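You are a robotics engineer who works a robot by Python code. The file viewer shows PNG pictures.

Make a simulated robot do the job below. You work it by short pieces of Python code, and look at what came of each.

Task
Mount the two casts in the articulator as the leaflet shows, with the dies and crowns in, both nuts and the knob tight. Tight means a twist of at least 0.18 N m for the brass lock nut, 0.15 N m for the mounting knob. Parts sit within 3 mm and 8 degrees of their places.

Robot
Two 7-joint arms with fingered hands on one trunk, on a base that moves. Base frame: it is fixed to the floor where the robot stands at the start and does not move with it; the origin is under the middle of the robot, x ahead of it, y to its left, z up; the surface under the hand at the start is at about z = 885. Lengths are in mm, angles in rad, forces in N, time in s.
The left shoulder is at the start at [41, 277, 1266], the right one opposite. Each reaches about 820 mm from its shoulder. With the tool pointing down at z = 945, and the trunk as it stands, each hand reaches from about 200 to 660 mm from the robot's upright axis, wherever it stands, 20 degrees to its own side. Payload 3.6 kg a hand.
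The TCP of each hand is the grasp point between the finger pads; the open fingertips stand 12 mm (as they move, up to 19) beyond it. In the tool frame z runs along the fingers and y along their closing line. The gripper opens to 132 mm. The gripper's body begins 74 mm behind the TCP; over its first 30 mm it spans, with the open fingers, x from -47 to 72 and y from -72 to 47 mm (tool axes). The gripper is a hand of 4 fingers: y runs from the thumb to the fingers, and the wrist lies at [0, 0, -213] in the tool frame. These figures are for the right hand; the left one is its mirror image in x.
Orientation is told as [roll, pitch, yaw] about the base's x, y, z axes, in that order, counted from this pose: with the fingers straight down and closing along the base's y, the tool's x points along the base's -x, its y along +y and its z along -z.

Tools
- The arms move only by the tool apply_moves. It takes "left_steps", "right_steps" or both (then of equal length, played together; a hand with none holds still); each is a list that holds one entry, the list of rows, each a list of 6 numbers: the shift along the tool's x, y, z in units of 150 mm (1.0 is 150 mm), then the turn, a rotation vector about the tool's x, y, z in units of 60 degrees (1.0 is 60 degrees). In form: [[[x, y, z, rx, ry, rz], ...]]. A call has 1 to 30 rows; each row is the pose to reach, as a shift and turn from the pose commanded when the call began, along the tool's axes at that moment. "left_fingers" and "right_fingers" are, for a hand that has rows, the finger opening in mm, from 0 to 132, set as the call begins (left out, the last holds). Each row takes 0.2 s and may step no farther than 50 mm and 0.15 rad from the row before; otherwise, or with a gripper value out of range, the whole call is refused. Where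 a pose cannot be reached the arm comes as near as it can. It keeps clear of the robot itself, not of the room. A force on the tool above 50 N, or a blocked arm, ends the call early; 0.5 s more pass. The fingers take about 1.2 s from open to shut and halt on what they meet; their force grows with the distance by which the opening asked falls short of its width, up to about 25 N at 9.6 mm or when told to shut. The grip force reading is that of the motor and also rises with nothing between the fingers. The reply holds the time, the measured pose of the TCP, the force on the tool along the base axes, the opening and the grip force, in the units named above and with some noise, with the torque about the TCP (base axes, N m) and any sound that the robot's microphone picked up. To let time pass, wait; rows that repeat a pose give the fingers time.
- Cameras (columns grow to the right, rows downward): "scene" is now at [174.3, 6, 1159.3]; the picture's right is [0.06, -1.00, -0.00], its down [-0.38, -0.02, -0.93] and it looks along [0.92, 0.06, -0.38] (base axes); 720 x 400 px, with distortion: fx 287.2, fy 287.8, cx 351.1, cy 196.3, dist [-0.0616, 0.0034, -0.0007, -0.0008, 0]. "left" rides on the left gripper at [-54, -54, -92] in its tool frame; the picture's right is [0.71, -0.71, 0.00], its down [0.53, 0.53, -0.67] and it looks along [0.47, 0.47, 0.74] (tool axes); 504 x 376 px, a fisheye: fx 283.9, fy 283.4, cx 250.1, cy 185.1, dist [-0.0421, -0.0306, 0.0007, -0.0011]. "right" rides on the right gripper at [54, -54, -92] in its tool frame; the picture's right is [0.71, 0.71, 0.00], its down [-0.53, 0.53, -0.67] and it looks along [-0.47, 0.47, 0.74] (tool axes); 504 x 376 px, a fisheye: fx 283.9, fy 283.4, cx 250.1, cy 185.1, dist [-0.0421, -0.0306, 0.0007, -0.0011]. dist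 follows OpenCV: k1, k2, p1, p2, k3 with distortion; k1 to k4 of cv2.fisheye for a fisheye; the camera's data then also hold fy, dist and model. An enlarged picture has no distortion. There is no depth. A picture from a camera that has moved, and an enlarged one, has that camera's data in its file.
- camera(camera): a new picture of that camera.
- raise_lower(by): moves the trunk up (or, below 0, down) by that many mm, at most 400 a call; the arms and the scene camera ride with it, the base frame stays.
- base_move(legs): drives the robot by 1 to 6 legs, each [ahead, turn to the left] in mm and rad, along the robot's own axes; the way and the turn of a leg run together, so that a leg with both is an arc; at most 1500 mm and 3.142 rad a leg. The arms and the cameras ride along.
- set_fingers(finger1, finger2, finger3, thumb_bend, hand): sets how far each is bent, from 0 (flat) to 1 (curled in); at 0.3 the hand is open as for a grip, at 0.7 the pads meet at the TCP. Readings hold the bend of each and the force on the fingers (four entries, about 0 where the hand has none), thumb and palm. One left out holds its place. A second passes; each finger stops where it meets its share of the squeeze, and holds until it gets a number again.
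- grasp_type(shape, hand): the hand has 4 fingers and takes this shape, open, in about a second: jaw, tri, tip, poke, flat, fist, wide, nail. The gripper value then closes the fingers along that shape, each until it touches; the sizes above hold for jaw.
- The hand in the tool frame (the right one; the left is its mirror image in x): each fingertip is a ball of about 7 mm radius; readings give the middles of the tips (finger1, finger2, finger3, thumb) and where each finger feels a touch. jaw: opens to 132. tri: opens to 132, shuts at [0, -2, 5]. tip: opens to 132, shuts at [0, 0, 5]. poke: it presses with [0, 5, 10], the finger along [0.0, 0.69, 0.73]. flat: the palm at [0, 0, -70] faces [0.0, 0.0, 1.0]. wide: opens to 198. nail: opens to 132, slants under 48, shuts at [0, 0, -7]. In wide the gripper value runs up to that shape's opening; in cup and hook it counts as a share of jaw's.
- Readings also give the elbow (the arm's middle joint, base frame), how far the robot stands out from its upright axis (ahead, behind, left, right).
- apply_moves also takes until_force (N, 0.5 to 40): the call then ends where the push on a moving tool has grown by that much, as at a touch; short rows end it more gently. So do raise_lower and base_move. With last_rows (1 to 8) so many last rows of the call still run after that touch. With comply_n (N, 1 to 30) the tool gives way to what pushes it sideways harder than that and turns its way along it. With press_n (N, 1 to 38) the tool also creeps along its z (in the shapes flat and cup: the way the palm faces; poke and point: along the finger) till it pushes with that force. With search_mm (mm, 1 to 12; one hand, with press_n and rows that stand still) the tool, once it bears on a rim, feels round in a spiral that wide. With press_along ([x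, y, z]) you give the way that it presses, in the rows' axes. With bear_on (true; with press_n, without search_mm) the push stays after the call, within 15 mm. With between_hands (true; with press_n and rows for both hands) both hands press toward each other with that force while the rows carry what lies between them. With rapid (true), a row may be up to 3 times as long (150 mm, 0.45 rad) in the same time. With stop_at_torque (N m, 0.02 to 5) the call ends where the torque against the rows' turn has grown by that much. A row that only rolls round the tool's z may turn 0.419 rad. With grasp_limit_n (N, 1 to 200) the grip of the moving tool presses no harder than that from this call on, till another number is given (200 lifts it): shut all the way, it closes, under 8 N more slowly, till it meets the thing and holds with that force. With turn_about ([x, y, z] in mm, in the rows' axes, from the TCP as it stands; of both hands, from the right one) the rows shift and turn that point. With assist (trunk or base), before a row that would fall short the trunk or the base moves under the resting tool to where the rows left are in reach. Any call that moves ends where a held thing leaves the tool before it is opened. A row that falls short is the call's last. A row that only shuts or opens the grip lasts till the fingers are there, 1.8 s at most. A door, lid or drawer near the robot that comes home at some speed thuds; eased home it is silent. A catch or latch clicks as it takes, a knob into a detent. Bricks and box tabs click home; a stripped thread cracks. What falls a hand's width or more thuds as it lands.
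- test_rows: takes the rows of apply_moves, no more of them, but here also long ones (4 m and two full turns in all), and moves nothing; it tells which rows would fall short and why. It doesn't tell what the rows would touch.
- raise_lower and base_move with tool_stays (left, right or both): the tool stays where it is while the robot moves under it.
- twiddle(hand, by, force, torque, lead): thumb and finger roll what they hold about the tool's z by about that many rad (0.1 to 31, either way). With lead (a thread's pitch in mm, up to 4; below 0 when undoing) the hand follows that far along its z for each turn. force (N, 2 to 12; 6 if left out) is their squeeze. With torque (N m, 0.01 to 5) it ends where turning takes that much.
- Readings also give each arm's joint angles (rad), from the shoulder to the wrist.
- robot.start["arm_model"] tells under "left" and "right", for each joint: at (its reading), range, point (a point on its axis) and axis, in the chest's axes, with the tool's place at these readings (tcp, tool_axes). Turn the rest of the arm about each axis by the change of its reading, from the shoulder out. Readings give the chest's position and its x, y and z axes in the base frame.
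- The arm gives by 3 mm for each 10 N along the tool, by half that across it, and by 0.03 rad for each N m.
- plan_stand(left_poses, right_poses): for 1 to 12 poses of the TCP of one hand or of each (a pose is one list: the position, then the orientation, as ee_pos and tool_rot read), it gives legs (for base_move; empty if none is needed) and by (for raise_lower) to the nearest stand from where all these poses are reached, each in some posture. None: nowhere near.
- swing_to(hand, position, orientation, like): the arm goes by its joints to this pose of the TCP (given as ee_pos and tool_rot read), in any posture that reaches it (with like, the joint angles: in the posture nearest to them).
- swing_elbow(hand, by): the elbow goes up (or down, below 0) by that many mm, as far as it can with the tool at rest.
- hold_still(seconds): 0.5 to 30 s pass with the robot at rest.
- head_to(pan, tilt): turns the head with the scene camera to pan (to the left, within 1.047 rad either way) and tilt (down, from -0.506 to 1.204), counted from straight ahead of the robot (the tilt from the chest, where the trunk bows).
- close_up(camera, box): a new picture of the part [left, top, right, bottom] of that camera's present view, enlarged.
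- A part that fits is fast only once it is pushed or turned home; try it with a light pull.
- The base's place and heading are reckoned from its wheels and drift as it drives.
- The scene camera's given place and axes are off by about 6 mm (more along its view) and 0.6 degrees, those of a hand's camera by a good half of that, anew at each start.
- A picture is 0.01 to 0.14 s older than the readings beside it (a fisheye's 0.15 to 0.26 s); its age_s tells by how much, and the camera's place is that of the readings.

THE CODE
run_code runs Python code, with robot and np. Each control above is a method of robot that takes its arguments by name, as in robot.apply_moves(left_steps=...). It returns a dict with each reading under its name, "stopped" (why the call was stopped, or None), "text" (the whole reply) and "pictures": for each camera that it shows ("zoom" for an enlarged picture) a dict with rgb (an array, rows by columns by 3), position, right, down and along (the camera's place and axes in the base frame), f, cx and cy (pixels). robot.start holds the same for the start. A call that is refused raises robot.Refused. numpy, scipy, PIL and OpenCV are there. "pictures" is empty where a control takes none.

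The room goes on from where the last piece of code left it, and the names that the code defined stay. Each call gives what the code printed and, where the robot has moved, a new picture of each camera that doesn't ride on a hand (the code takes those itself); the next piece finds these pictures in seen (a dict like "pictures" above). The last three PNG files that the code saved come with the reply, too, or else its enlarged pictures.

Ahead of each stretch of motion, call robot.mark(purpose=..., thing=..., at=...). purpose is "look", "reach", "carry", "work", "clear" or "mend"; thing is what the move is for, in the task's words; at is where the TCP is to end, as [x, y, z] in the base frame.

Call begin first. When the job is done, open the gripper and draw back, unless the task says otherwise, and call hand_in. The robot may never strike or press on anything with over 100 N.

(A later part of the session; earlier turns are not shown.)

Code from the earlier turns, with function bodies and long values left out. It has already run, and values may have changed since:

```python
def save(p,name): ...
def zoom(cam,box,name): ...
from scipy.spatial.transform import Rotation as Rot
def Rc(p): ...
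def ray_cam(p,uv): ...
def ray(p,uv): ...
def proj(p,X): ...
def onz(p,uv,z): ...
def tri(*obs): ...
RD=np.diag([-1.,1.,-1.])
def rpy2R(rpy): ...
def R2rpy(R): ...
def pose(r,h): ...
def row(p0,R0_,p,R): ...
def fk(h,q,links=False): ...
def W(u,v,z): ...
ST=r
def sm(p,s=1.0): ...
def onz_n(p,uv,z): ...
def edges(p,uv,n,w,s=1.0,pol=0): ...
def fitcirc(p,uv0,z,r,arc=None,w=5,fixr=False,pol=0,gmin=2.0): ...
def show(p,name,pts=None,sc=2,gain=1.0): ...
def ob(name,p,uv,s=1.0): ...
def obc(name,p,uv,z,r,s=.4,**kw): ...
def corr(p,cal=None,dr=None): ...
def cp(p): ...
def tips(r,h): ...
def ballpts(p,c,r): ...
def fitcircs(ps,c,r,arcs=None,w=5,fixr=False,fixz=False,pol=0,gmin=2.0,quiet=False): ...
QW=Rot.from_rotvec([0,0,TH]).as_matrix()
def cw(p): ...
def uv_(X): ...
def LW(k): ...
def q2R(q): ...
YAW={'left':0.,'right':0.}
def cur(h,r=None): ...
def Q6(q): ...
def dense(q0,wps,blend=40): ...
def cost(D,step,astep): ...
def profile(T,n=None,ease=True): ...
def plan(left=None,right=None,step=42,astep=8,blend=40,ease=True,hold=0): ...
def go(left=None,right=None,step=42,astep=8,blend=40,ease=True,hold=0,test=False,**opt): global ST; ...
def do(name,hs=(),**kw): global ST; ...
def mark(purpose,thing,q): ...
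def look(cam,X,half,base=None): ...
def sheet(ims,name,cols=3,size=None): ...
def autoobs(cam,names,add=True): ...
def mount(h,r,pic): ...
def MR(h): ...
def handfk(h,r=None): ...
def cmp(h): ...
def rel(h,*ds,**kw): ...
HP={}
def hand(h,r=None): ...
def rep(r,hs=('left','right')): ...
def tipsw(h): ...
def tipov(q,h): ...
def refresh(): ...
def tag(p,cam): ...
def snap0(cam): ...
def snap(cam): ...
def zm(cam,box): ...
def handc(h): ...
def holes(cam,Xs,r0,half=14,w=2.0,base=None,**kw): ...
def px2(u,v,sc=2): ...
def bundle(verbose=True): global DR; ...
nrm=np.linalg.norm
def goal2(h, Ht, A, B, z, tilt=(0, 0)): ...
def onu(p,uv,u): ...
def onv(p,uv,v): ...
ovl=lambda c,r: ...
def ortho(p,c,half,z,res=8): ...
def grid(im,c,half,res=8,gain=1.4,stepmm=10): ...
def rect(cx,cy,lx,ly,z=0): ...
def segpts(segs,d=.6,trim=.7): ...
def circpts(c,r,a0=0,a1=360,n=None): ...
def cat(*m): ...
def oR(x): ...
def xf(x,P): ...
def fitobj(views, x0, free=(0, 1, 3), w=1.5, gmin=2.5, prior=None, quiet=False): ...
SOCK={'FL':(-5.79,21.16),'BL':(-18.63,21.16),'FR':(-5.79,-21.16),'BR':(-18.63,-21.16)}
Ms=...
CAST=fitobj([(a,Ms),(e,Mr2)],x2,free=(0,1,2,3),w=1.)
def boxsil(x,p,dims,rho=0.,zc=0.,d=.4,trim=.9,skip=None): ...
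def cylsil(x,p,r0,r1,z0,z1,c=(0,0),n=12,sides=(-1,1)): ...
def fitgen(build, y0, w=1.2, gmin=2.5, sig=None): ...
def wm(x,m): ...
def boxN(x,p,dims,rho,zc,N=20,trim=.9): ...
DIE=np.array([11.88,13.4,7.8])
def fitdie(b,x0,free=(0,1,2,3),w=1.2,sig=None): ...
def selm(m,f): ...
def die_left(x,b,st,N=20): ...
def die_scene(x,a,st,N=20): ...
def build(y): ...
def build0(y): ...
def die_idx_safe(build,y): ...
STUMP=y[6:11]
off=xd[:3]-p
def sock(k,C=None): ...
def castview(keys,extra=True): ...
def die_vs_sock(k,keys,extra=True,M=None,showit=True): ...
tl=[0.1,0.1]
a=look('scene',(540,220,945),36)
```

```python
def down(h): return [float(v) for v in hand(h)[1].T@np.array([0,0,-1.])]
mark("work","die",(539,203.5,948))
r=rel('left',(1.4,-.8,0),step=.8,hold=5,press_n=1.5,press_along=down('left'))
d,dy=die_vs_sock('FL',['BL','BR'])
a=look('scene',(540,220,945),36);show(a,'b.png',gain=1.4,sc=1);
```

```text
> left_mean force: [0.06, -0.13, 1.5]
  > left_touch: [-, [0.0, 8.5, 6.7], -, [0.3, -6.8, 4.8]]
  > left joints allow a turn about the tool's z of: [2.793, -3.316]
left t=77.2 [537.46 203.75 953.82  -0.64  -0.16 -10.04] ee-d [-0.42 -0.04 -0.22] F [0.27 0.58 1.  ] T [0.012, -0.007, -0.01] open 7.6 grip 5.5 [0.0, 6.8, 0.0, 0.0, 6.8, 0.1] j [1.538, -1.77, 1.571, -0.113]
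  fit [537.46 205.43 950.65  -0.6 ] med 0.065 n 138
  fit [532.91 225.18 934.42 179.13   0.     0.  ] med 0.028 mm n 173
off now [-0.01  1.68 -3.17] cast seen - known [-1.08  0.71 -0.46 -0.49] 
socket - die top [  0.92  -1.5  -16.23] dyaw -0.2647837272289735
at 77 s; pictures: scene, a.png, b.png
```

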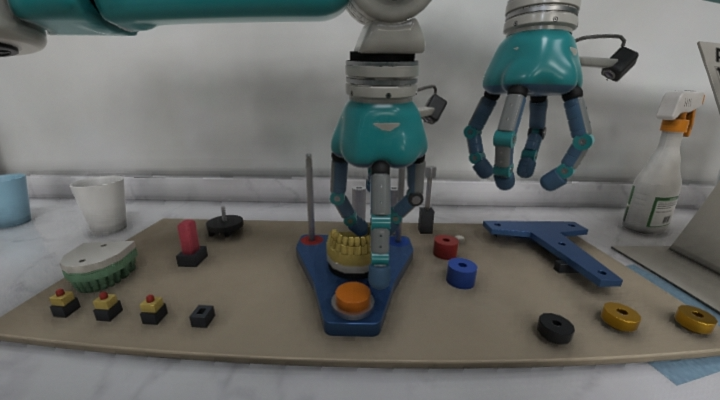

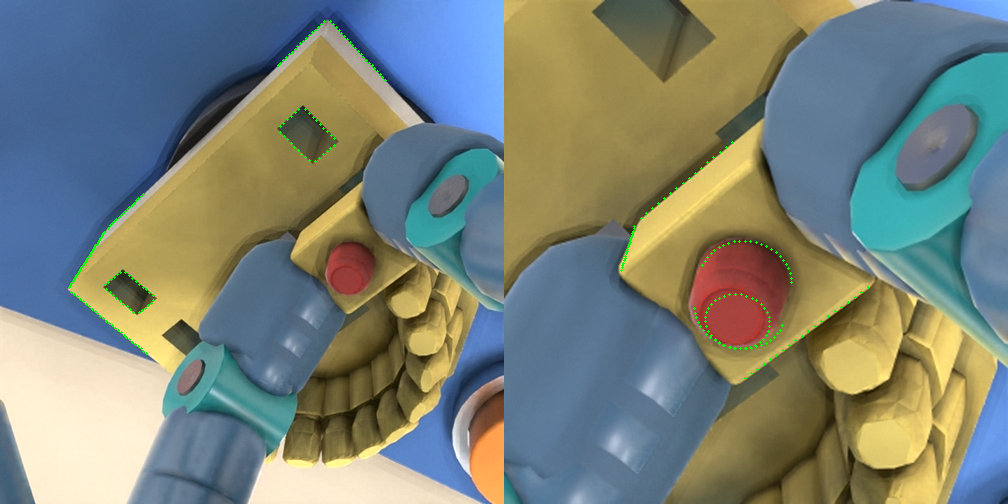

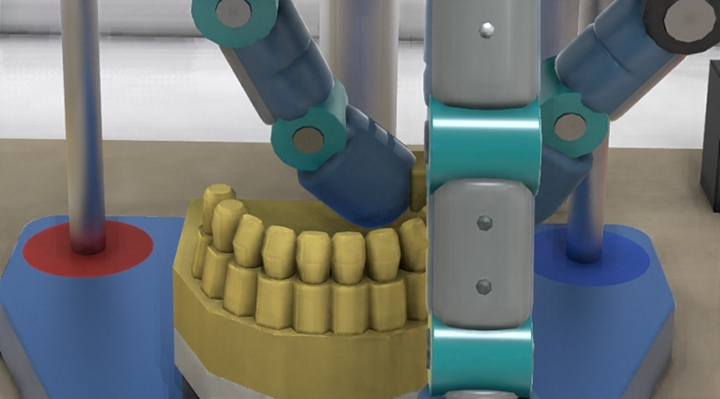

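```python
def die6(prior=(9,9,.5,9,20,20),t0=(0,0)):
    p,R=hand('left');bb=look('left',p+off-[0,0,3],14)
    xd=fitgen(lambda y:[(bb,*wm(y,die_left(y,bb,STUMP)))],np.r_[p+off,cur('left')[3],t0],w=.9,sig=prior)
    return xd,bb
xd,bb=die6()
b=look('left',CAST[:3]+[8,0,0],38);C=fitobj([(b,castview(['BL','BR']))],CAST,free=(0,1,2,3),w=2.)
tip=xf(xd,(0,0,-18))[0];print('tip - socket',tip-sock('FL',C))
show(bb,'a.png',np.r_[xf(xd,segpts(rect(0,0,4.4,2.4,-18)+rect(0,0,6.4,4.4,-17),trim=0)[0]),xf(C,segpts(rect(*SOCK['FL'],7.3,5.3),d=.2,trim=0)[0])],gain=1.4)
e=look('right',(540,204,945),22);show(e,'b.png',gain=1.5);print(ST['left_fingertips'])
```

```text
fit [538.38 204.4  952.56  -0.4   -0.62   4.09] med 0.020 n 146
  fit [532.91 225.18 934.42 179.13   0.     0.  ] med 0.028 mm n 173
tip - socket [-1.28  0.27  0.19]
[[-84.3, -0.2, -0.1], [-0.6, 12.5, 6.0], [78.7, 0.3, 2.6], [0.8, -10.5, 5.0]]
at 77 s; pictures: a.png, b.png
```

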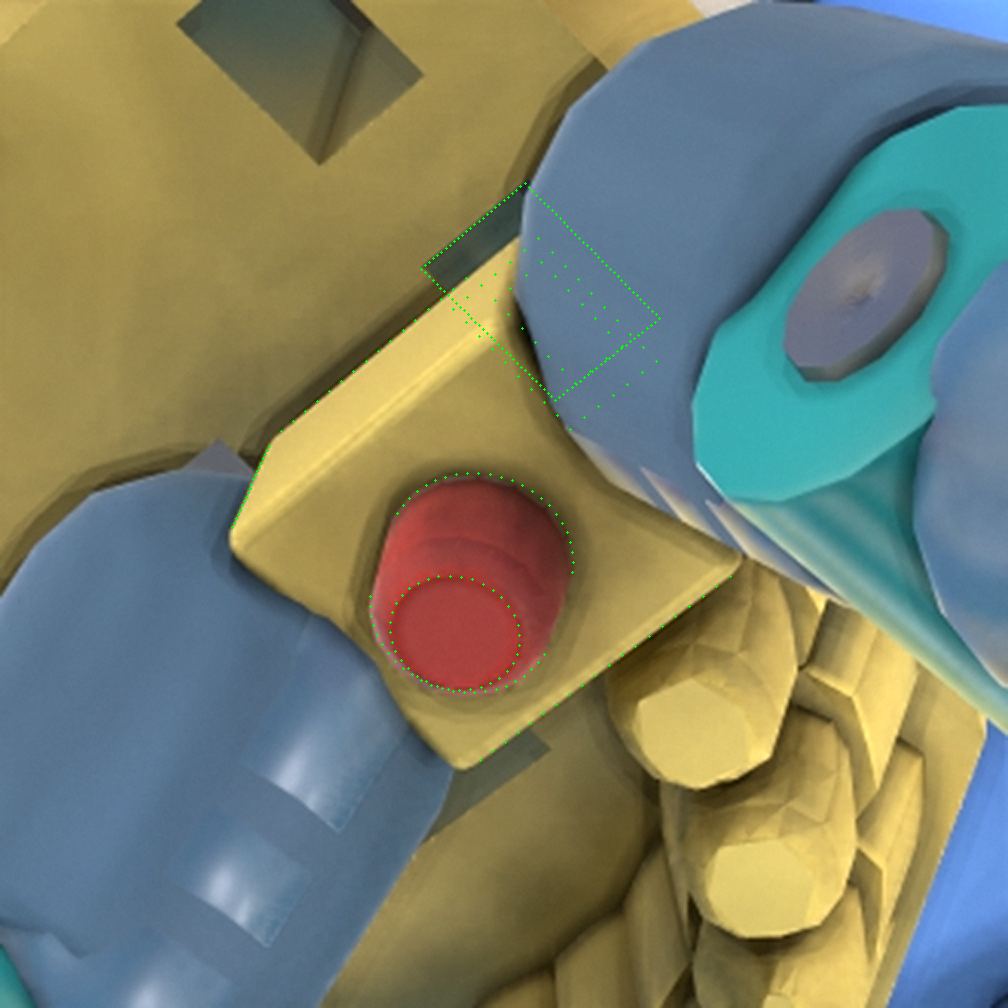

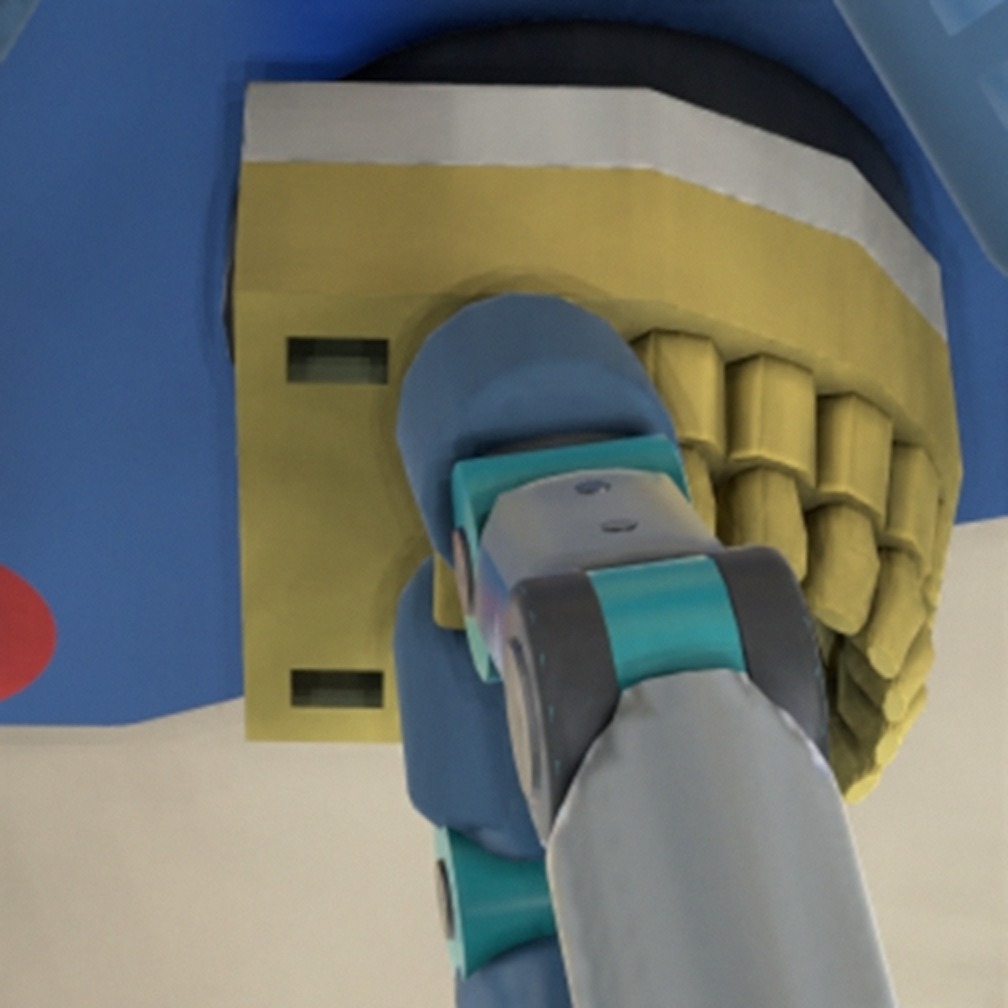

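```python
def tipoff(k,keys,t0=(0,0),extra=True,M=None):
    xd,bb=die6(t0=t0);b=look('left',CAST[:3]+[8,0,0],38);C=fitobj([(b,castview(keys,extra) if M is None else M)],CAST,free=(0,1,2,3),w=2.,quiet=True)
    tip=xf(xd,(0,0,-18))[0];d=sock(k,C)-tip;p,R=hand('left')
    print('socket - tip',d,'tilt',xd[4:],'dyaw %.2f'%((C[3]-xd[3]+90)%180-90),'true hand',p-(C[:3]-CAST[:3]),'cast yaw %.2f'%C[3])
    sheet([show(b,None,gain=1.4,sc=1),show(bb,None,xf(C,segpts(rect(*SOCK[k],7.3,5.3),d=.2,trim=0)[0]),gain=1.4,sc=1)],'a.png')
    return d,xd,tip
def move_pt(h,pt,d,dt=(0,0),dyaw=0,pre=None,**kw):
    # shift the held point pt by d while tilting by dt (deg about u,v) and yawing about it
    c=cur(h);q=c+[0,0,0,dyaw,dt[0],dt[1]];l=q2R(c).T@(np.array(pt)-c[:3]);q[:3]=np.array(pt)+d-q2R(q)@l
    return go(**{h:([c+Q6(pre)] if pre is not None else [])+[q]},**kw)
mark("mend","die",(539,203.5,956))
r=move_pt('left',tip,np.array([1.3,-.25,1.0]),dt=(0,-2.5),pre=(0,0,1.3),step=1.5,astep=1.5,blend=.3,hold=2)
d,xd,tip=tipoff('FL',['BL','BR'],(0,1))
```

```text
> left_mean force: [0.13, -0.1, -0.28]
  > left_touch: [-, [0.4, 8.3, 6.1], -, [0.1, -6.5, 4.3]]
  > left joints allow a turn about the tool's z of: [2.793, -3.316]
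left t=78.4 [539.13 203.05 954.53  -0.69   0.38 -12.39] ee-d [-0.3   0.06  1.37] F [ 0.79 -0.74  1.2 ] T [-0.003, -0.031, 0.02] open 7.6 grip 6.4 [0.0, 6.6, 0.0, 0.1, 6.6, 0.0] j [1.562, -1.803, 1.567, -0.086]
  fit [539.84 203.81 952.8   -0.47   0.1   -2.18] med 0.013 n 145
socket - tip [-1.39  0.15 -0.06] tilt [ 0.1  -2.18] dyaw -0.25 true hand [539.5  202.29 954.65] cast yaw 179.27
at 78 s; pictures: scene, a.png
```

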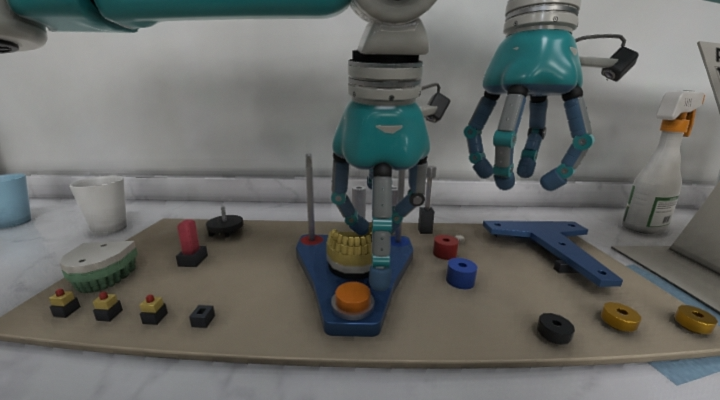

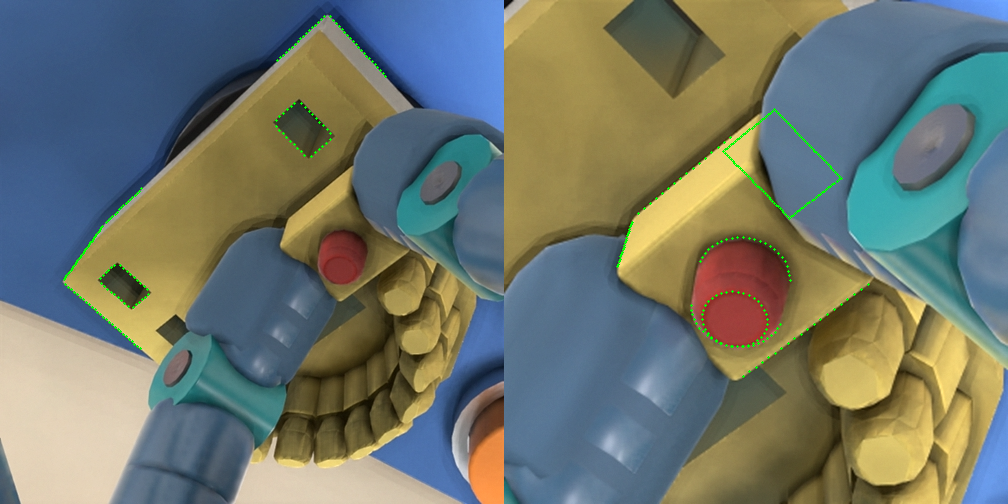

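```python
r=move_pt('left',tip,np.array([-1.39,.15,0.4]),dt=(-.1,2.2),hold=2)
d,xd,tip=tipoff('FL',['BL','BR'])
```

```text
> left_mean force: [0.5, 0.02, 0.29]
  > left_touch: [-, [-0.1, 8.3, 6.4], -, [-0.5, -5.5, 5.9]]
  > left joints allow a turn about the tool's z of: [2.793, -3.316]
left t=79.1 [537.69 203.35 954.61  -0.97  -0.05 -10.45] ee-d [-0.5  -0.73  0.09] F [ 0.1   0.02 -1.  ] T [0.01, 0.002, 0.0] open 7.6 grip 6.5 [0.1, 6.6, 0.0, 0.1, 6.6, 0.0] j [1.545, -1.775, 1.571, -0.113]
  fit [538.27 204.24 952.63  -0.75  -0.53  -0.38] med 0.016 n 146
socket - tip [ 0.58 -1.03  0.22] tilt [-0.53 -0.38] dyaw -0.17 true hand [538.16 203.52 954.63] cast yaw 179.08
at 79 s; pictures: scene, a.png
```

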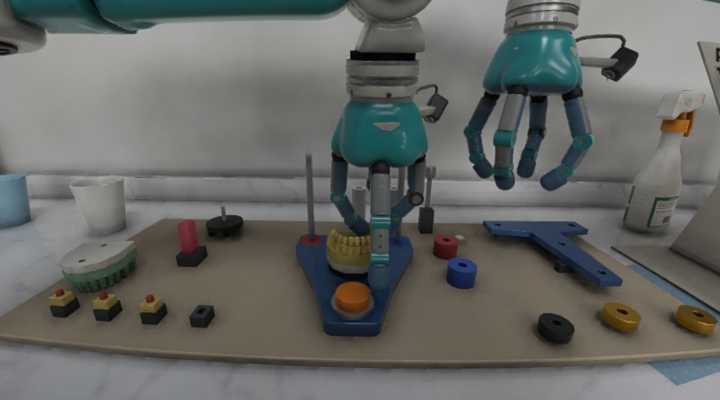

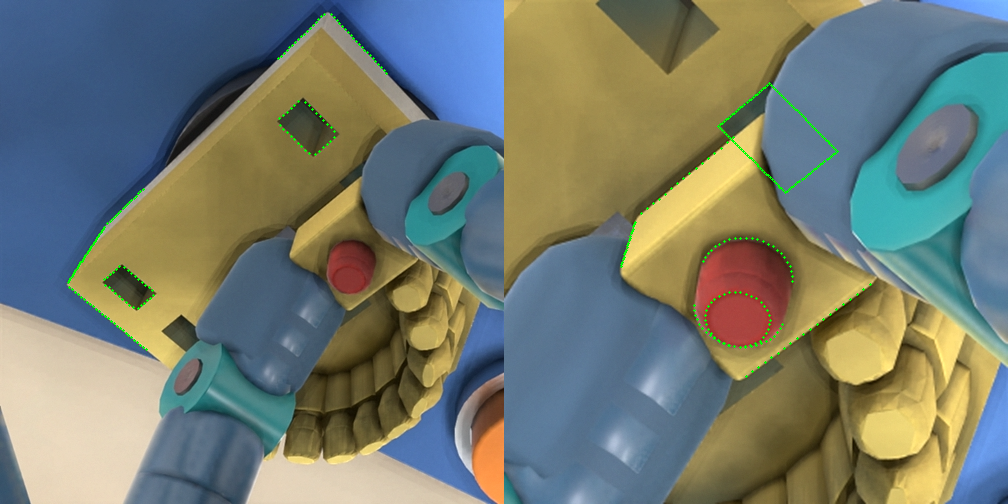

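```python
mark("work","die",(539,203.5,949))
r=rel('left',(.5,-.9,-.5),(.6,-.9,-5.5),step=1.2,until_force=3,blend=.3)
d,xd,tip=tipoff('FL',['BL','BR'])
a=look('scene',(540,220,945),36);show(a,'b.png',gain=1.4,sc=1);
```

```text
> left_touch: [-, [0.5, 8.1, 6.3], -, [0.1, -5.2, 5.2]]
  > left joints allow a turn about the tool's z of: [2.793, -3.316]
left t=80.9 [537.36 202.62 949.39  -1.03  -0.06 -10.51] ee-d [-0.21 -1.15  1.61] F [ 0.1   0.02 -0.1 ] T [0.014, -0.017, 0.0] open 7.5 grip 5.8 [0.0, 6.6, 0.1, 0.1, 6.7, 0.0] j [1.543, -1.784, 1.562, -0.112]
  fit [537.89 203.53 947.4   -0.89  -0.44  -2.17] med 0.018 n 146
socket - tip [0.06 0.55 5.24] tilt [-0.44 -2.17] dyaw 0.05 true hand [538.2  201.91 949.61] cast yaw 179.17
at 81 s; pictures: scene, a.png, b.png
```

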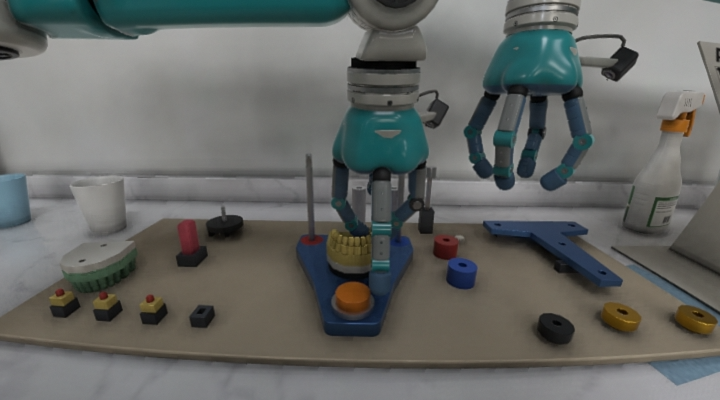

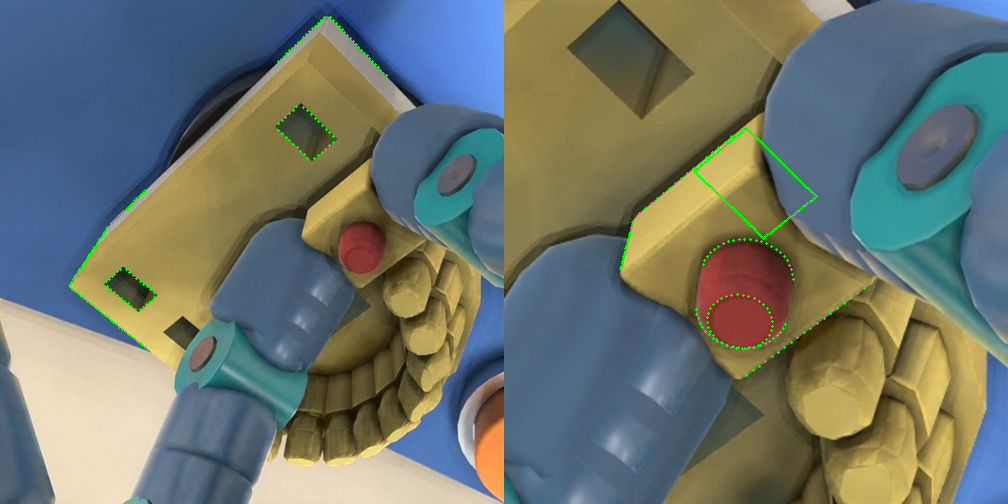

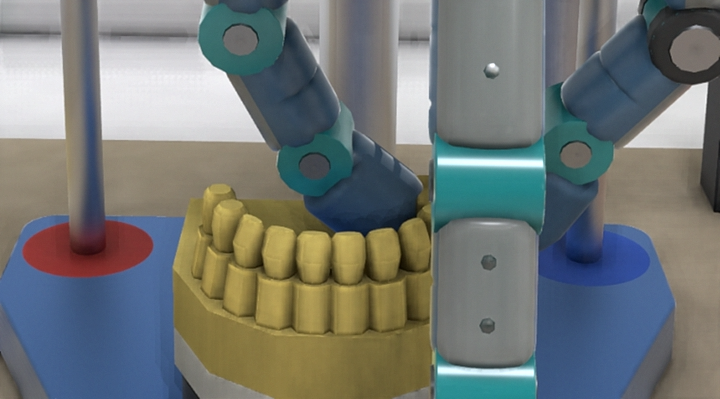

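```python
mark("clear","die",(538,202,990))
r=rel('left',(0,0,0),hold=3,left_fingers=17)
print(r['left_fingertips'])
b=look('left',CAST[:3]+[8,0,0],38);C=fitobj([(b,castview(['BL','BR']))],CAST,free=(0,1,2,3),w=2.)
s=sock('FL',C);bb=look('left',s+[0,0,6],14)
xd=fitgen(lambda y:[(bb,*wm(y,die_left(y,bb,STUMP)))],np.r_[s+[0,0,7.8],-.8,0,0],w=.9,sig=(9,9,1,9,20,20));print(xd[:3]-s)
sheet([show(b,None,gain=1.4,sc=1),show(bb,None,gain=1.4,sc=1)],'a.png')
```

```text
> left_mean force: [-0.15, -0.04, -0.14]
  > left joints allow a turn about the tool's z of: [2.793, -3.316]
left t=82.7 [537.3  202.61 949.29  -1.03  -0.06 -10.5 ] ee-d [-0.24 -1.16  1.51] F [-0.76 -0.28 -0.1 ] T [0.014, -0.017, -0.01] open 16.7 grip 0.2 [0.1, 0.1, 0.0, 0.0, 0.0, 0.1] j [1.543, -1.784, 1.562, -0.112]
[[-95.5, 0.2, -9.5], [0.3, 15.1, 6.7], [95.9, 0.2, -8.6], [-0.8, -15.2, 5.2]]
  fit [533.15 225.19 935.03 179.18   0.     0.  ] med 0.026 mm n 173
  fit [538.95 203.5  943.06  -0.85  -0.27   0.16] med 0.021 n 146
[ 0.32 -0.45  8.03]
at 83 s; pictures: scene, a.png
```

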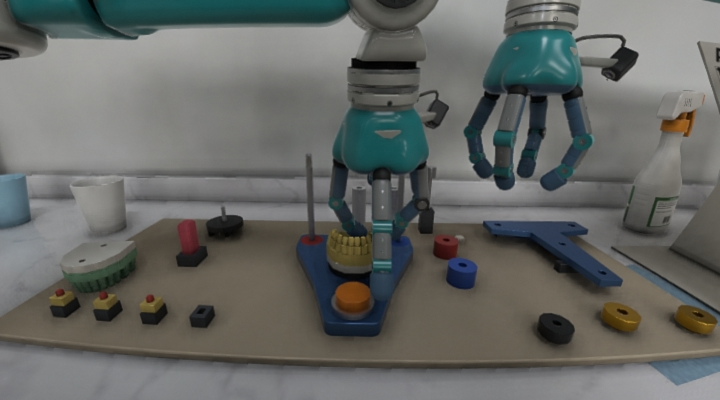

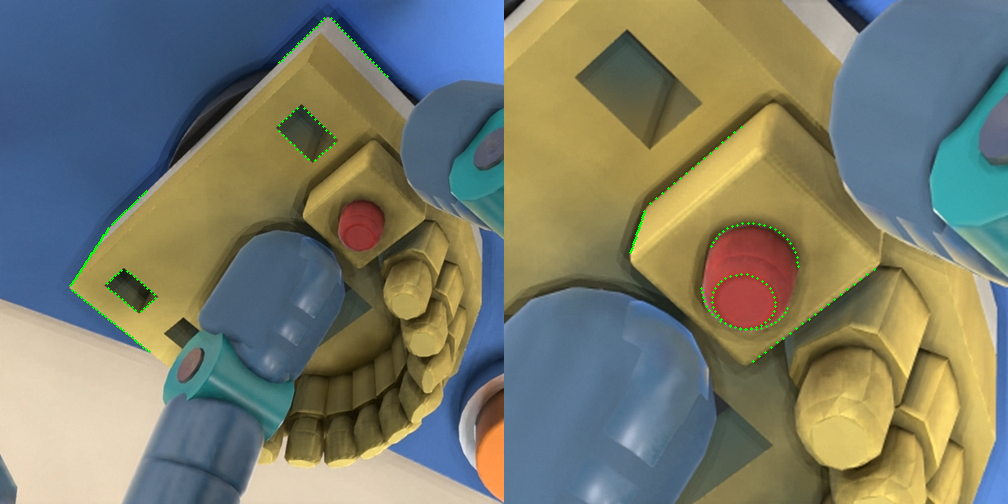

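```python
def toq(p,R,yref):
    M=R@RD;z=M[:,2];ax=np.cross([0,0,1.],z);s=nrm(ax);rv=ax/s*np.arcsin(min(s,1)) if s>1e-9 else np.zeros(3)
    M2=Rot.from_rotvec(-rv).as_matrix()@M;y=np.degrees(np.arctan2(M2[1,0],M2[0,0]));y+=360*np.round((yref-y)/360)
    return np.r_[p,y,np.degrees(rv[:2])]
def est(h): return toq(*HP[h],YAW[h])
CMD={h:est(h) for h in ('left','right')}
CMD['left'][:3]=est('left')[:3]-(C[:3]-CAST[:3])
CAST[3]=179.2
def cur(h,r=None): return CMD[h].copy()
def plan(left=None,right=None,step=42,astep=8,blend=40,ease=True,hold=0,tail=None):
    H={h:w for h,w in (('left',left),('right',right)) if w is not None};D={};C={}
    for h,w in H.items():
        if np.ndim(w[0])==0: w=[w]
        D[h]=dense(cur(h),w,blend);C[h]=cost(D[h],step,astep)
    n=max(len(profile(C[h][-1],ease=ease)) for h in H);f=profile(0,n,ease);kw={};Qs={}
    for h in H:
        Q=np.array([np.interp(f*C[h][-1],C[h],D[h][:,k]) for k in range(6)]).T
        if tail is not None:
            t=tail[h] if isinstance(tail,dict) else tail
            Q=np.r_[Q,Q[-1]-np.outer(np.cumsum(t),[0,0,1,0,0,0])]
        Qs[h]=Q;c=cur(h);rows=[[float(x) for x in row(c[:3],q2R(c),q[:3],q2R(q))] for q in Q]
        kw[h+'_steps']=[rows+[rows[-1]]*hold]
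    return kw,Qs
def rep(r,hs=('left','right')):
    refresh()
    if r.get('stopped'): print('STOPPED:',r['stopped'])
    for l in r['text'].split('\n'):
        if l.split(':')[0] not in robot.start and not l.startswith('stopped in') and 'joints allow' not in l and not any(l.startswith(o) for o in ('left','right') if o not in hs): print('  >',l)
    for h in hs:
        print('%s t=%.1f'%(h,r['time_s']),est(h),'est-cmd',est(h)-CMD[h],'F',QW.T@np.array(r[h+'_wrist_force']),'T',np.round(QW.T@np.array(r[h+'_torque']),3).tolist(),'open',r[h+'_opening'],'grip',r[h+'_finger_force'],r[h+'_finger forces'],'j',r[h+'_joint angles'][3:])
def go(left=None,right=None,step=42,astep=8,blend=40,ease=True,hold=0,tail=None,test=False,**opt):
    global ST
    kw,Qs=plan(left,right,step,astep,blend,ease,hold,tail)
    if test:
        print('rows',len(list(kw.values())[0][0]),robot.test_rows(**kw)['text'].split('\n')[0]);return
    r=robot.apply_moves(**kw,**opt);ST=r
    lost=r.get('stopped') or any(k in opt for k in ('press_n','comply_n'))
    for h in Qs:
        if not r.get('stopped'): YAW[h]=Qs[h][-1][3]
        CMD[h]=Qs[h][-1].copy()
    rep(r,tuple(Qs))
    if lost:
        for h in Qs: CMD[h]=est(h);YAW[h]=CMD[h][3]
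    return r
LEAN=cur('left')[3:].copy();print(cur('left'))
GOOD=cur('left').copy()
c=cur('left');d3=LW('die3')
mark("reach","die",(d3[0],d3[1],914))
g=np.array([457.3,d3[1]+.5,913.7+30,-.3,LEAN[1],-10.3])
wp=[(c[0],c[1],992,*c[3:]),(462,c[1],992,*g[3:]),(g[0],g[1],985,*g[3:]),g]
r=go(left=wp,blend=[14,30,25],tail=[7,6,5],hold=2,step=38)
b=look('left',d3-[0,0,8],16);x=fitdie(b,(458.2,d3[1]+1,911.8,0),free=(0,1,3),w=2);x=fitdie(b,x);show(b,'b.png',gain=1.4,sc=1)
p,R=hand('left');print('die - tcp',x[:3]-p)
```

```text
[538.13 201.89 949.13  -1.03  -0.06 -10.5 ]
  > left_mean force: [-0.19, -0.3, 0.13]
left t=86.0 [456.62 401.37 926.07  -0.28  -0.14  -9.97] est-cmd [-0.68  1.12  0.37  0.02 -0.08  0.33] F [-0.28  0.76  0.6 ] T [0.007, 0.012, -0.01] open 16.7 grip 0.2 [0.0, 0.1, 0.1, 0.1, 0.0, 0.1] j [2.269, -1.827, 1.55, -0.051]
  fit [458.09 400.85  -0.12] med 0.011 n 84
  fit [458.17 400.72 912.06  -0.07] med 0.004 n 83
die - tcp [  1.55  -0.65 -14.  ]
at 86 s; pictures: scene, b.png
```

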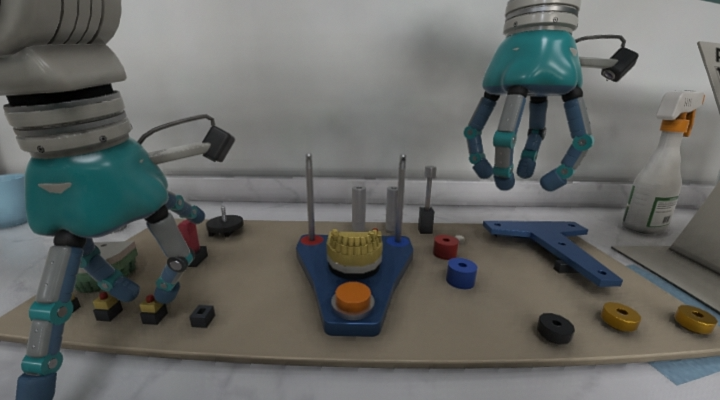

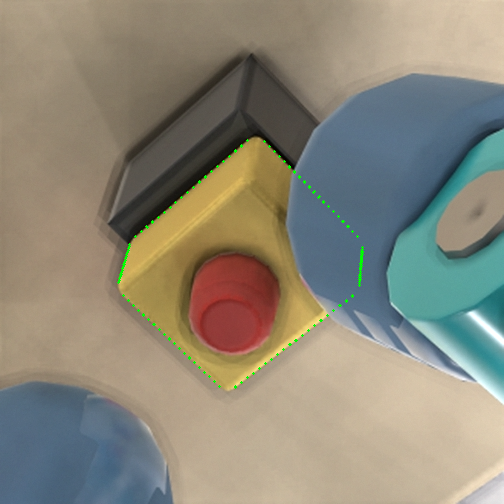

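```python
OFF0=np.array([.5,.6,-2.0])
dd=x[:3]-p-OFF0
r=rel('left',(dd[0],dd[1],-4),(dd[0],dd[1],dd[2]),step=4.5,blend=1)
r=rel('left',(0,0,0),hold=2,left_fingers=0,grasp_limit_n=6)
xd,bb=die6();p,R=hand('left');print('off',xd[:3]-p);show(bb,'b.png',gain=1.4,sc=1);
```

```text
left t=87.1 [458.22 400.56 914.52  -0.24  -0.08 -10.01] est-cmd [-0.13  1.56  0.83  0.06 -0.02  0.29] F [-0.5   0.39  0.4 ] T [-0.007, 0.029, 0.01] open 16.7 grip 0.0 [0.1, 0.1, 0.1, 0.0, 0.0, 0.0] j [2.257, -1.861, 1.538, -0.052]
  > left_mean force: [0.0, 0.08, 0.31]
  > left_touch: [-, [0.2, 7.8, 5.7], -, [0.3, -6.9, 5.0]]
left t=88.6 [458.33 400.58 914.62  -0.24  -0.08 -10.02] est-cmd [-0.02  1.58  0.93  0.06 -0.02  0.28] F [ 0.1   0.44 -0.2 ] T [0.012, -0.007, 0.0] open 10.0 grip 6.2 [0.0, 5.5, 0.0, 0.0, 5.2, 0.0] j [2.257, -1.861, 1.538, -0.052]
Traceback (most recent call last):
  File "code87", line 6, in <module>
    xd,bb=die6();p,R=hand('left');print('off',xd[:3]-p);show(bb,'b.png',gain=1.4,sc=1);
          ~~~~^^
  File "code81", line 4, in die6
    xd=fitgen(lambda y:[(bb,*wm(y,die_left(y,bb,STUMP)))],np.r_[p+off,cur('left')[3],t0],w=.9,sig=prior)
  File "code70", line 38, in fitgen
    s=least_squares(res,y,loss='cauchy',f_scale=max(1,ww*3));y=s.x
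  File "code70", line 35, in res
    r_=[((proj(p,P)-E)*n).sum(1)[ok]/px/.1 for (p,P,T),(n,E,ok,px) in zip(build(z),D)]
          ~~~~~~~~~^~
ValueError: operands could not be broadcast together with shapes (120,2) (140,2)
at 89 s; pictures: scene, 572_zoom.png
```

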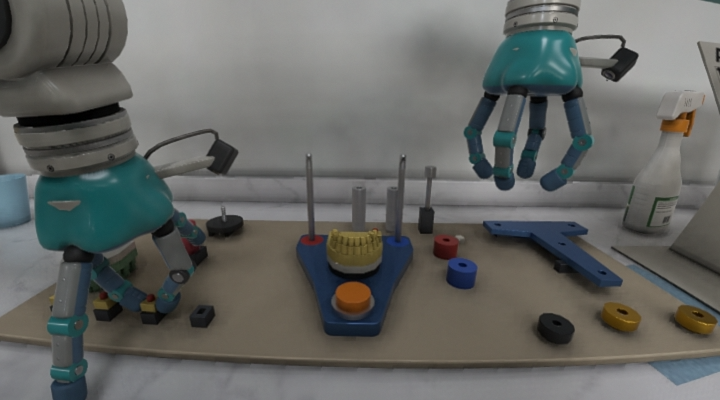

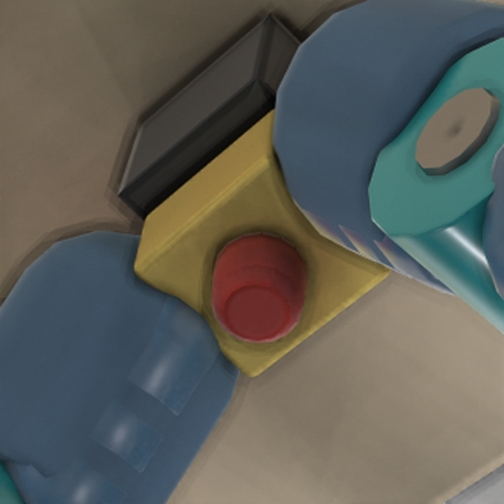

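```python
def die6(prior=(9,9,.5,9,20,20),t0=(0,0)):
    p,R=hand('left');bb=look('left',p+off-[0,0,3],14);x0=np.r_[p+off,cur('left')[3],t0];M=die_left(x0,bb,STUMP)
    x=fitobj([(bb,M)],x0,free=(0,1),w=1.6,quiet=True);bb.pop('_ov')
    xd=fitgen(lambda y:[(bb,*wm(y,M))],x,w=.5,sig=prior)
    return xd,bb
xd,bb=die6();p,R=hand('left');print('off',xd[:3]-p,ST['left_fingertips']);show(bb,'b.png',gain=1.4,sc=1);
```

```text
fit [458.32 400.27 912.56   0.06   1.53  -0.35] med 0.022 n 145
off [-0.01 -0.31 -2.07] [[-83.5, 0.6, 0.7], [-0.3, 11.3, 5.6], [82.8, 0.5, 0.0], [-0.7, -11.5, 4.6]]
at 89 s; pictures: b.png
```

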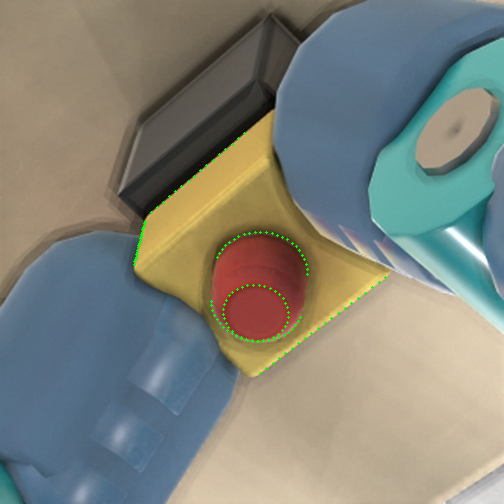

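```python
def carry_die(k,keys,shift=0.,M=None):
    global off
    xd,bb=die6();p,R=hand('left');off=xd[:3]-p;tipl=xf(xd,(0,0,-18))[0]-p
    c=cur('left');s=sock(k)+[shift,0,0]
    g=np.r_[s+[0,0,1.6+16]-tipl,c[3]+(CAST[3]-180)-xd[3],c[4],c[5]]
    mark("carry","die",(g[0],g[1],949))
    wp=[(c[0],c[1],935,*c[3:]),(c[0],c[1]-10,995,*g[3:]),(465,g[1],997,*g[3:]),(g[0],g[1],997,*g[3:]),g]
    kw,Qs=plan(left=wp,blend=[4,22,30,12],step=34)
    r=go(left=wp,blend=[4,22,30,12],step=34,tail=[6,5,3,2],hold=2)
    return tipoff(k,keys,M=M)
Mb=segpts(rect(*SOCK['BR'],7.3,5.3)+[((-26,28.95,-20),(-18,28.95,-20)),((-26,28.95,-20),(-26,17,-20)),((-26,-28.95,-20),(-26,-17,-20)),((-26,-28.95,0),(-8,-28.95,0)),((-26,-28.95,0),(-26,-28.95,-20))])
d,xd,tip=carry_die('BL',None,shift=.2,M=Mb)
```

```text
fit [458.33 400.24 912.58   0.05   1.53  -0.35] med 0.023 n 145
  > left_mean force: [0.21, -0.2, 0.23]
  > left_touch: [-, [0.3, 7.0, 4.5], -, [-0.8, -6.4, 4.9]]
left t=92.6 [551.82 202.03 956.93  -1.23  -0.06 -10.21] est-cmd [-0.58 -0.88  0.42 -0.08  0.    0.09] F [0.93 0.84 0.3 ] T [0.022, -0.005, -0.01] open 10.0 grip 6.3 [0.0, 5.3, 0.1, 0.1, 5.3, 0.1] j [1.477, -1.768, 1.564, -0.169]
  fit [551.97 202.65 954.97  -1.79  -2.68  -0.29] med 0.017 n 146
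socket - tip [-0.45  1.75 -2.17] tilt [-2.68 -0.29] dyaw 0.93 true hand [552.5  201.5  956.98] cast yaw 179.14
at 93 s; pictures: scene, a.png
```

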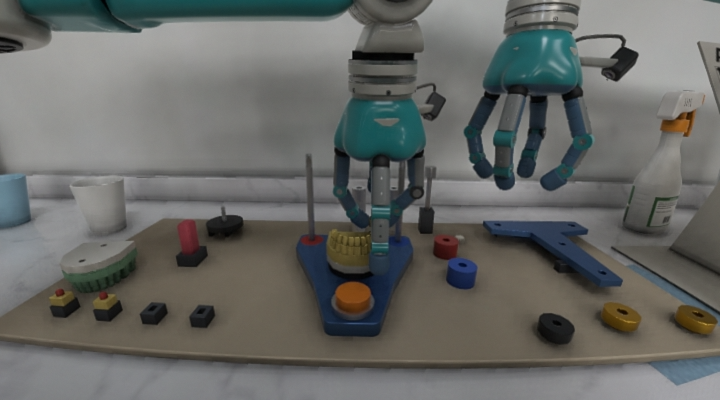

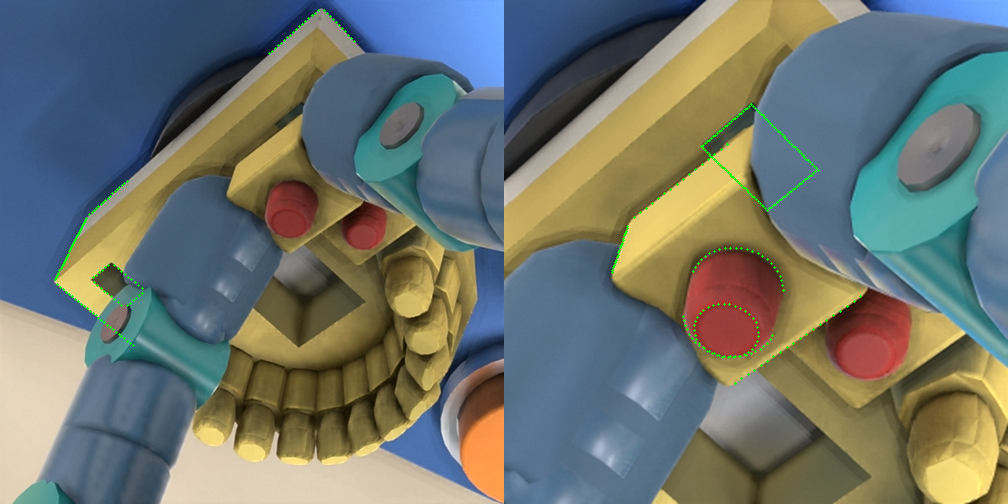

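```python
r=rel('left',(-.3,1.6,-.6),(-.3,1.6,-2.2),step=1.6,blend=.3,hold=2)
d,xd,tip=tipoff('BL',None,M=Mb)
```

```text
> left_mean force: [0.2, -0.17, 0.17]
  > left_touch: [-, [-0.9, 6.6, 5.0], -, [0.1, -6.4, 4.5]]
left t=93.9 [552.3  205.6  955.06  -1.19  -0.1  -10.31] est-cmd [ 0.2   1.1   0.75 -0.04 -0.04 -0.01] F [ 0.44 -0.1  -0.5 ] T [0.005, -0.019, 0.01] open 10.2 grip 5.3 [0.0, 5.8, 0.1, 0.0, 5.9, 0.1] j [1.487, -1.77, 1.56, -0.169]
  fit [552.43 205.85 953.29  -1.42  -1.78  -0.46] med 0.016 n 145
socket - tip [-0.53 -1.52 -0.63] tilt [-1.78 -0.46] dyaw 0.71 true hand [552.61 204.92 955.26] cast yaw 179.29
at 94 s; pictures: scene, a.png
```

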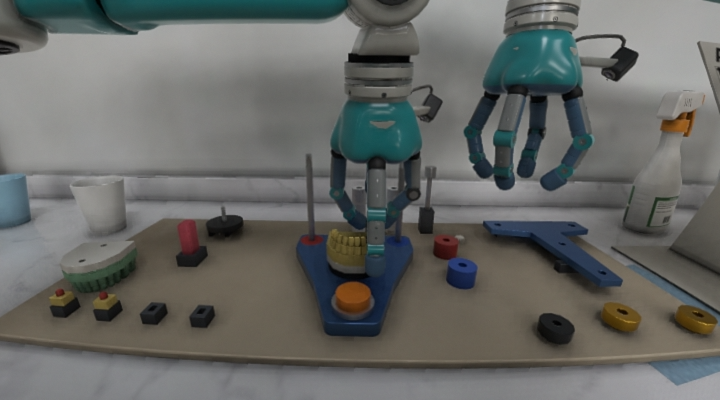

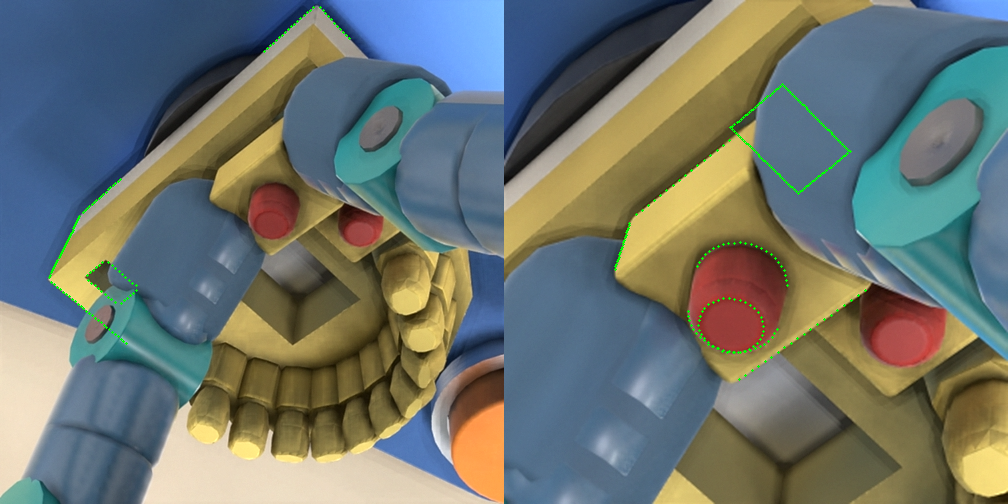

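```python
mark("work","die",(552,203.7,949))
r=rel('left',(-.2,-1.1,-.4),(-.2,-1.1,-5.8),step=1.2,until_force=2.5,blend=.3)
d,xd,tip=tipoff('BL',None,M=Mb)
```

```text
> left_touch: [-, [0.1, 7.1, 4.9], -, [0.2, -7.0, 5.5]]
left t=95.6 [551.96 204.56 948.86  -1.21  -0.07 -10.24] est-cmd [ 0.06  1.15  0.35 -0.07 -0.    0.06] F [0.08 0.53 0.2 ] T [0.024, -0.015, -0.01] open 10.2 grip 5.8 [0.1, 5.9, 0.0, 0.0, 5.9, 0.0] j [1.485, -1.778, 1.553, -0.166]
  fit [552.1  204.69 947.14  -1.34  -2.01  -0.23] med 0.015 n 145
socket - tip [0.04 0.23 4.97] tilt [-2.01 -0.23] dyaw 1.61 true hand [552.46 203.67 949.61] cast yaw 180.27
at 96 s; pictures: scene, a.png
```

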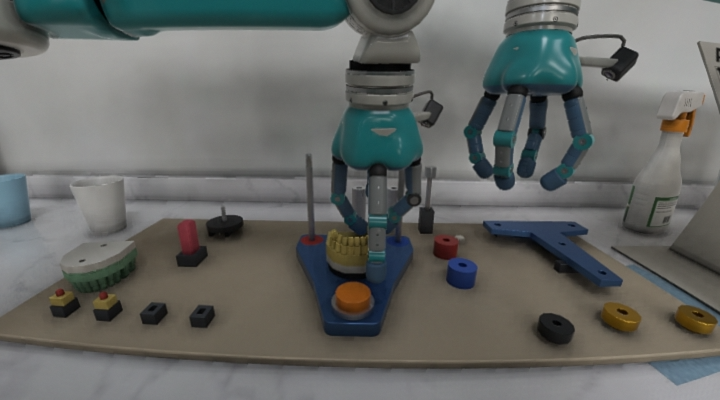

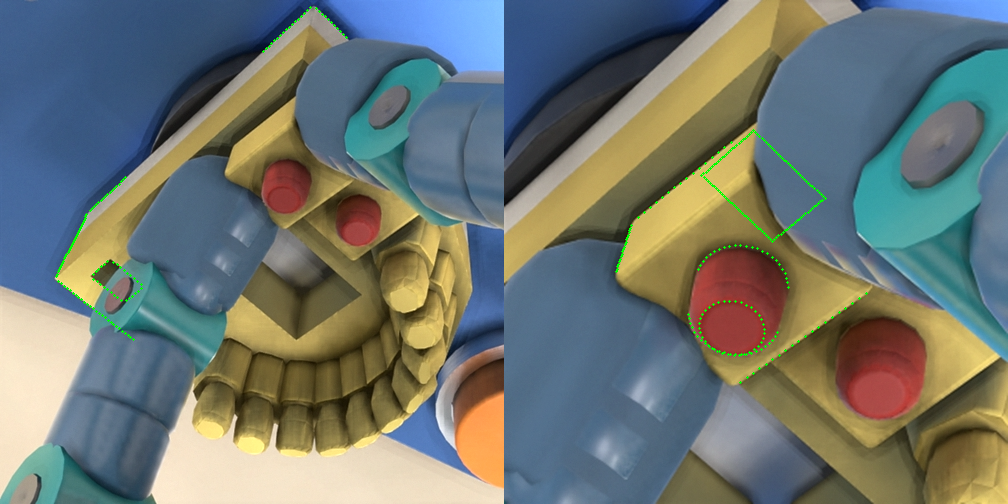

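```python
def release_die(k,M):
    global CAST
    c=cur('left');mark("clear","die",(c[0],c[1],992))
    r=rel('left',(0,0,0),hold=2,left_fingers=17)
    b=look('left',CAST[:3]+[8,0,0],38);C=fitobj([(b,M)],CAST,free=(0,1,2,3),w=2.)
    s=sock(k,C);bb=look('left',s+[0,0,6],14);x0=np.r_[s+[0,0,7.8],C[3]-180,0,0];Md=die_left(x0,bb,STUMP)
    xd=fitobj([(bb,Md)],x0,free=(0,1),w=1.,quiet=True);bb.pop('_ov')
    xd=fitgen(lambda y:[(bb,*wm(y,Md))],xd,w=.5,sig=(9,9,1,9,20,20));print('die top - socket',xd[:3]-s)
    sheet([show(b,None,gain=1.4,sc=1),show(bb,None,gain=1.4,sc=1)],'a.png');return xd[:3]-s
def refit_cast():
    global CAST
    a=look('scene',(533,225,930),40);e=look('right',(533,225,930),48)
    Mq=segpts([((-26,28.95,0),(-26,-28.95,0)),((-26,28.95,0),(-26,28.95,-20)),((-26,28.95,-20),(2,28.95,-20)),((-26,28.95,-12),(2,28.95,-12))])
    CAST=fitobj([(a,Ms),(e,Mq)],CAST,free=(0,1,3),w=1.)
    return a,e
def reach_die(name):
    c=cur('left');d_=LW(name);mark("reach","die",(d_[0],d_[1],914))
    g=np.array([458.0,d_[1]-.6,913.7+30,-.3,LEAN[1],-10.3])
    wp=[(c[0],c[1],992,*c[3:]),(462,c[1],992,*g[3:]),(g[0],g[1],985,*g[3:]),g]
    r=go(left=wp,blend=[14,30,25],tail=[7,6,5],hold=2,step=38)
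    b=look('left',d_-[0,0,8],16);x0=np.array([458.2,d_[1]+1,911.8,0,0,0]);Md=selm(boxN(x0,b,DIE,.6,-DIE[2]/2),lambda q:q[1]>-5)
    x=fitobj([(b,Md)],x0,free=(0,1,3),w=2,quiet=True);b.pop('_ov');x=fitobj([(b,Md)],x,free=(0,1,2,3),w=.5);show(b,'b.png',gain=1.4,sc=1)
    p,R=hand('left');print('die - tcp',x[:3]-p);return x[:3]-p
h_=release_die('BL',Mb)
assert h_[2]<8.8
dd=reach_die('die2')
a,e=refit_cast();sheet([show(a,None,gain=1.4,sc=1),show(e,None,gain=1.4,sc=1)],'c.png')
```

```text
> left_mean force: [-0.07, 0.06, 0.01]
left t=97.3 [551.91 204.52 948.47  -1.22  -0.07 -10.24] est-cmd [ 0.01  1.11 -0.04 -0.07 -0.    0.06] F [ 1.19  0.18 -0.1 ] T [-0.014, 0.017, -0.03] open 15.6 grip 0.1 [0.0, 0.1, 0.0, 0.1, 0.1, 0.0] j [1.485, -1.778, 1.552, -0.166]
  fit [533.67 225.89 934.54 180.21   0.     0.  ] med 0.028 mm n 110
  fit [552.21 204.6  942.5   -0.96  -0.16   0.27] med 0.018 n 146
die top - socket [-0.17 -0.2   7.96]
  > left_mean force: [-0.05, 0.12, -0.22]
left t=100.9 [457.94 445.22 925.57  -0.23  -0.05 -10.31] est-cmd [-0.06  1.25 -0.13  0.07  0.02 -0.01] F [-0.76 -0.28 -0.2 ] T [-0.012, 0.007, 0.02] open 15.6 grip 0.1 [0.0, 0.0, 0.1, 0.0, 0.0, 0.1] j [2.306, -1.822, 1.508, -0.159]
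  fit [458.23 446.37 911.55  -0.17   0.     0.  ] med 0.003 mm n 76
die - tcp [  0.29   1.15 -14.01]
  fit [533.44 224.81 934.87 180.15   0.     0.  ] med 0.035 mm n 287
at 101 s; pictures: scene, a.png, b.png, c.png
```

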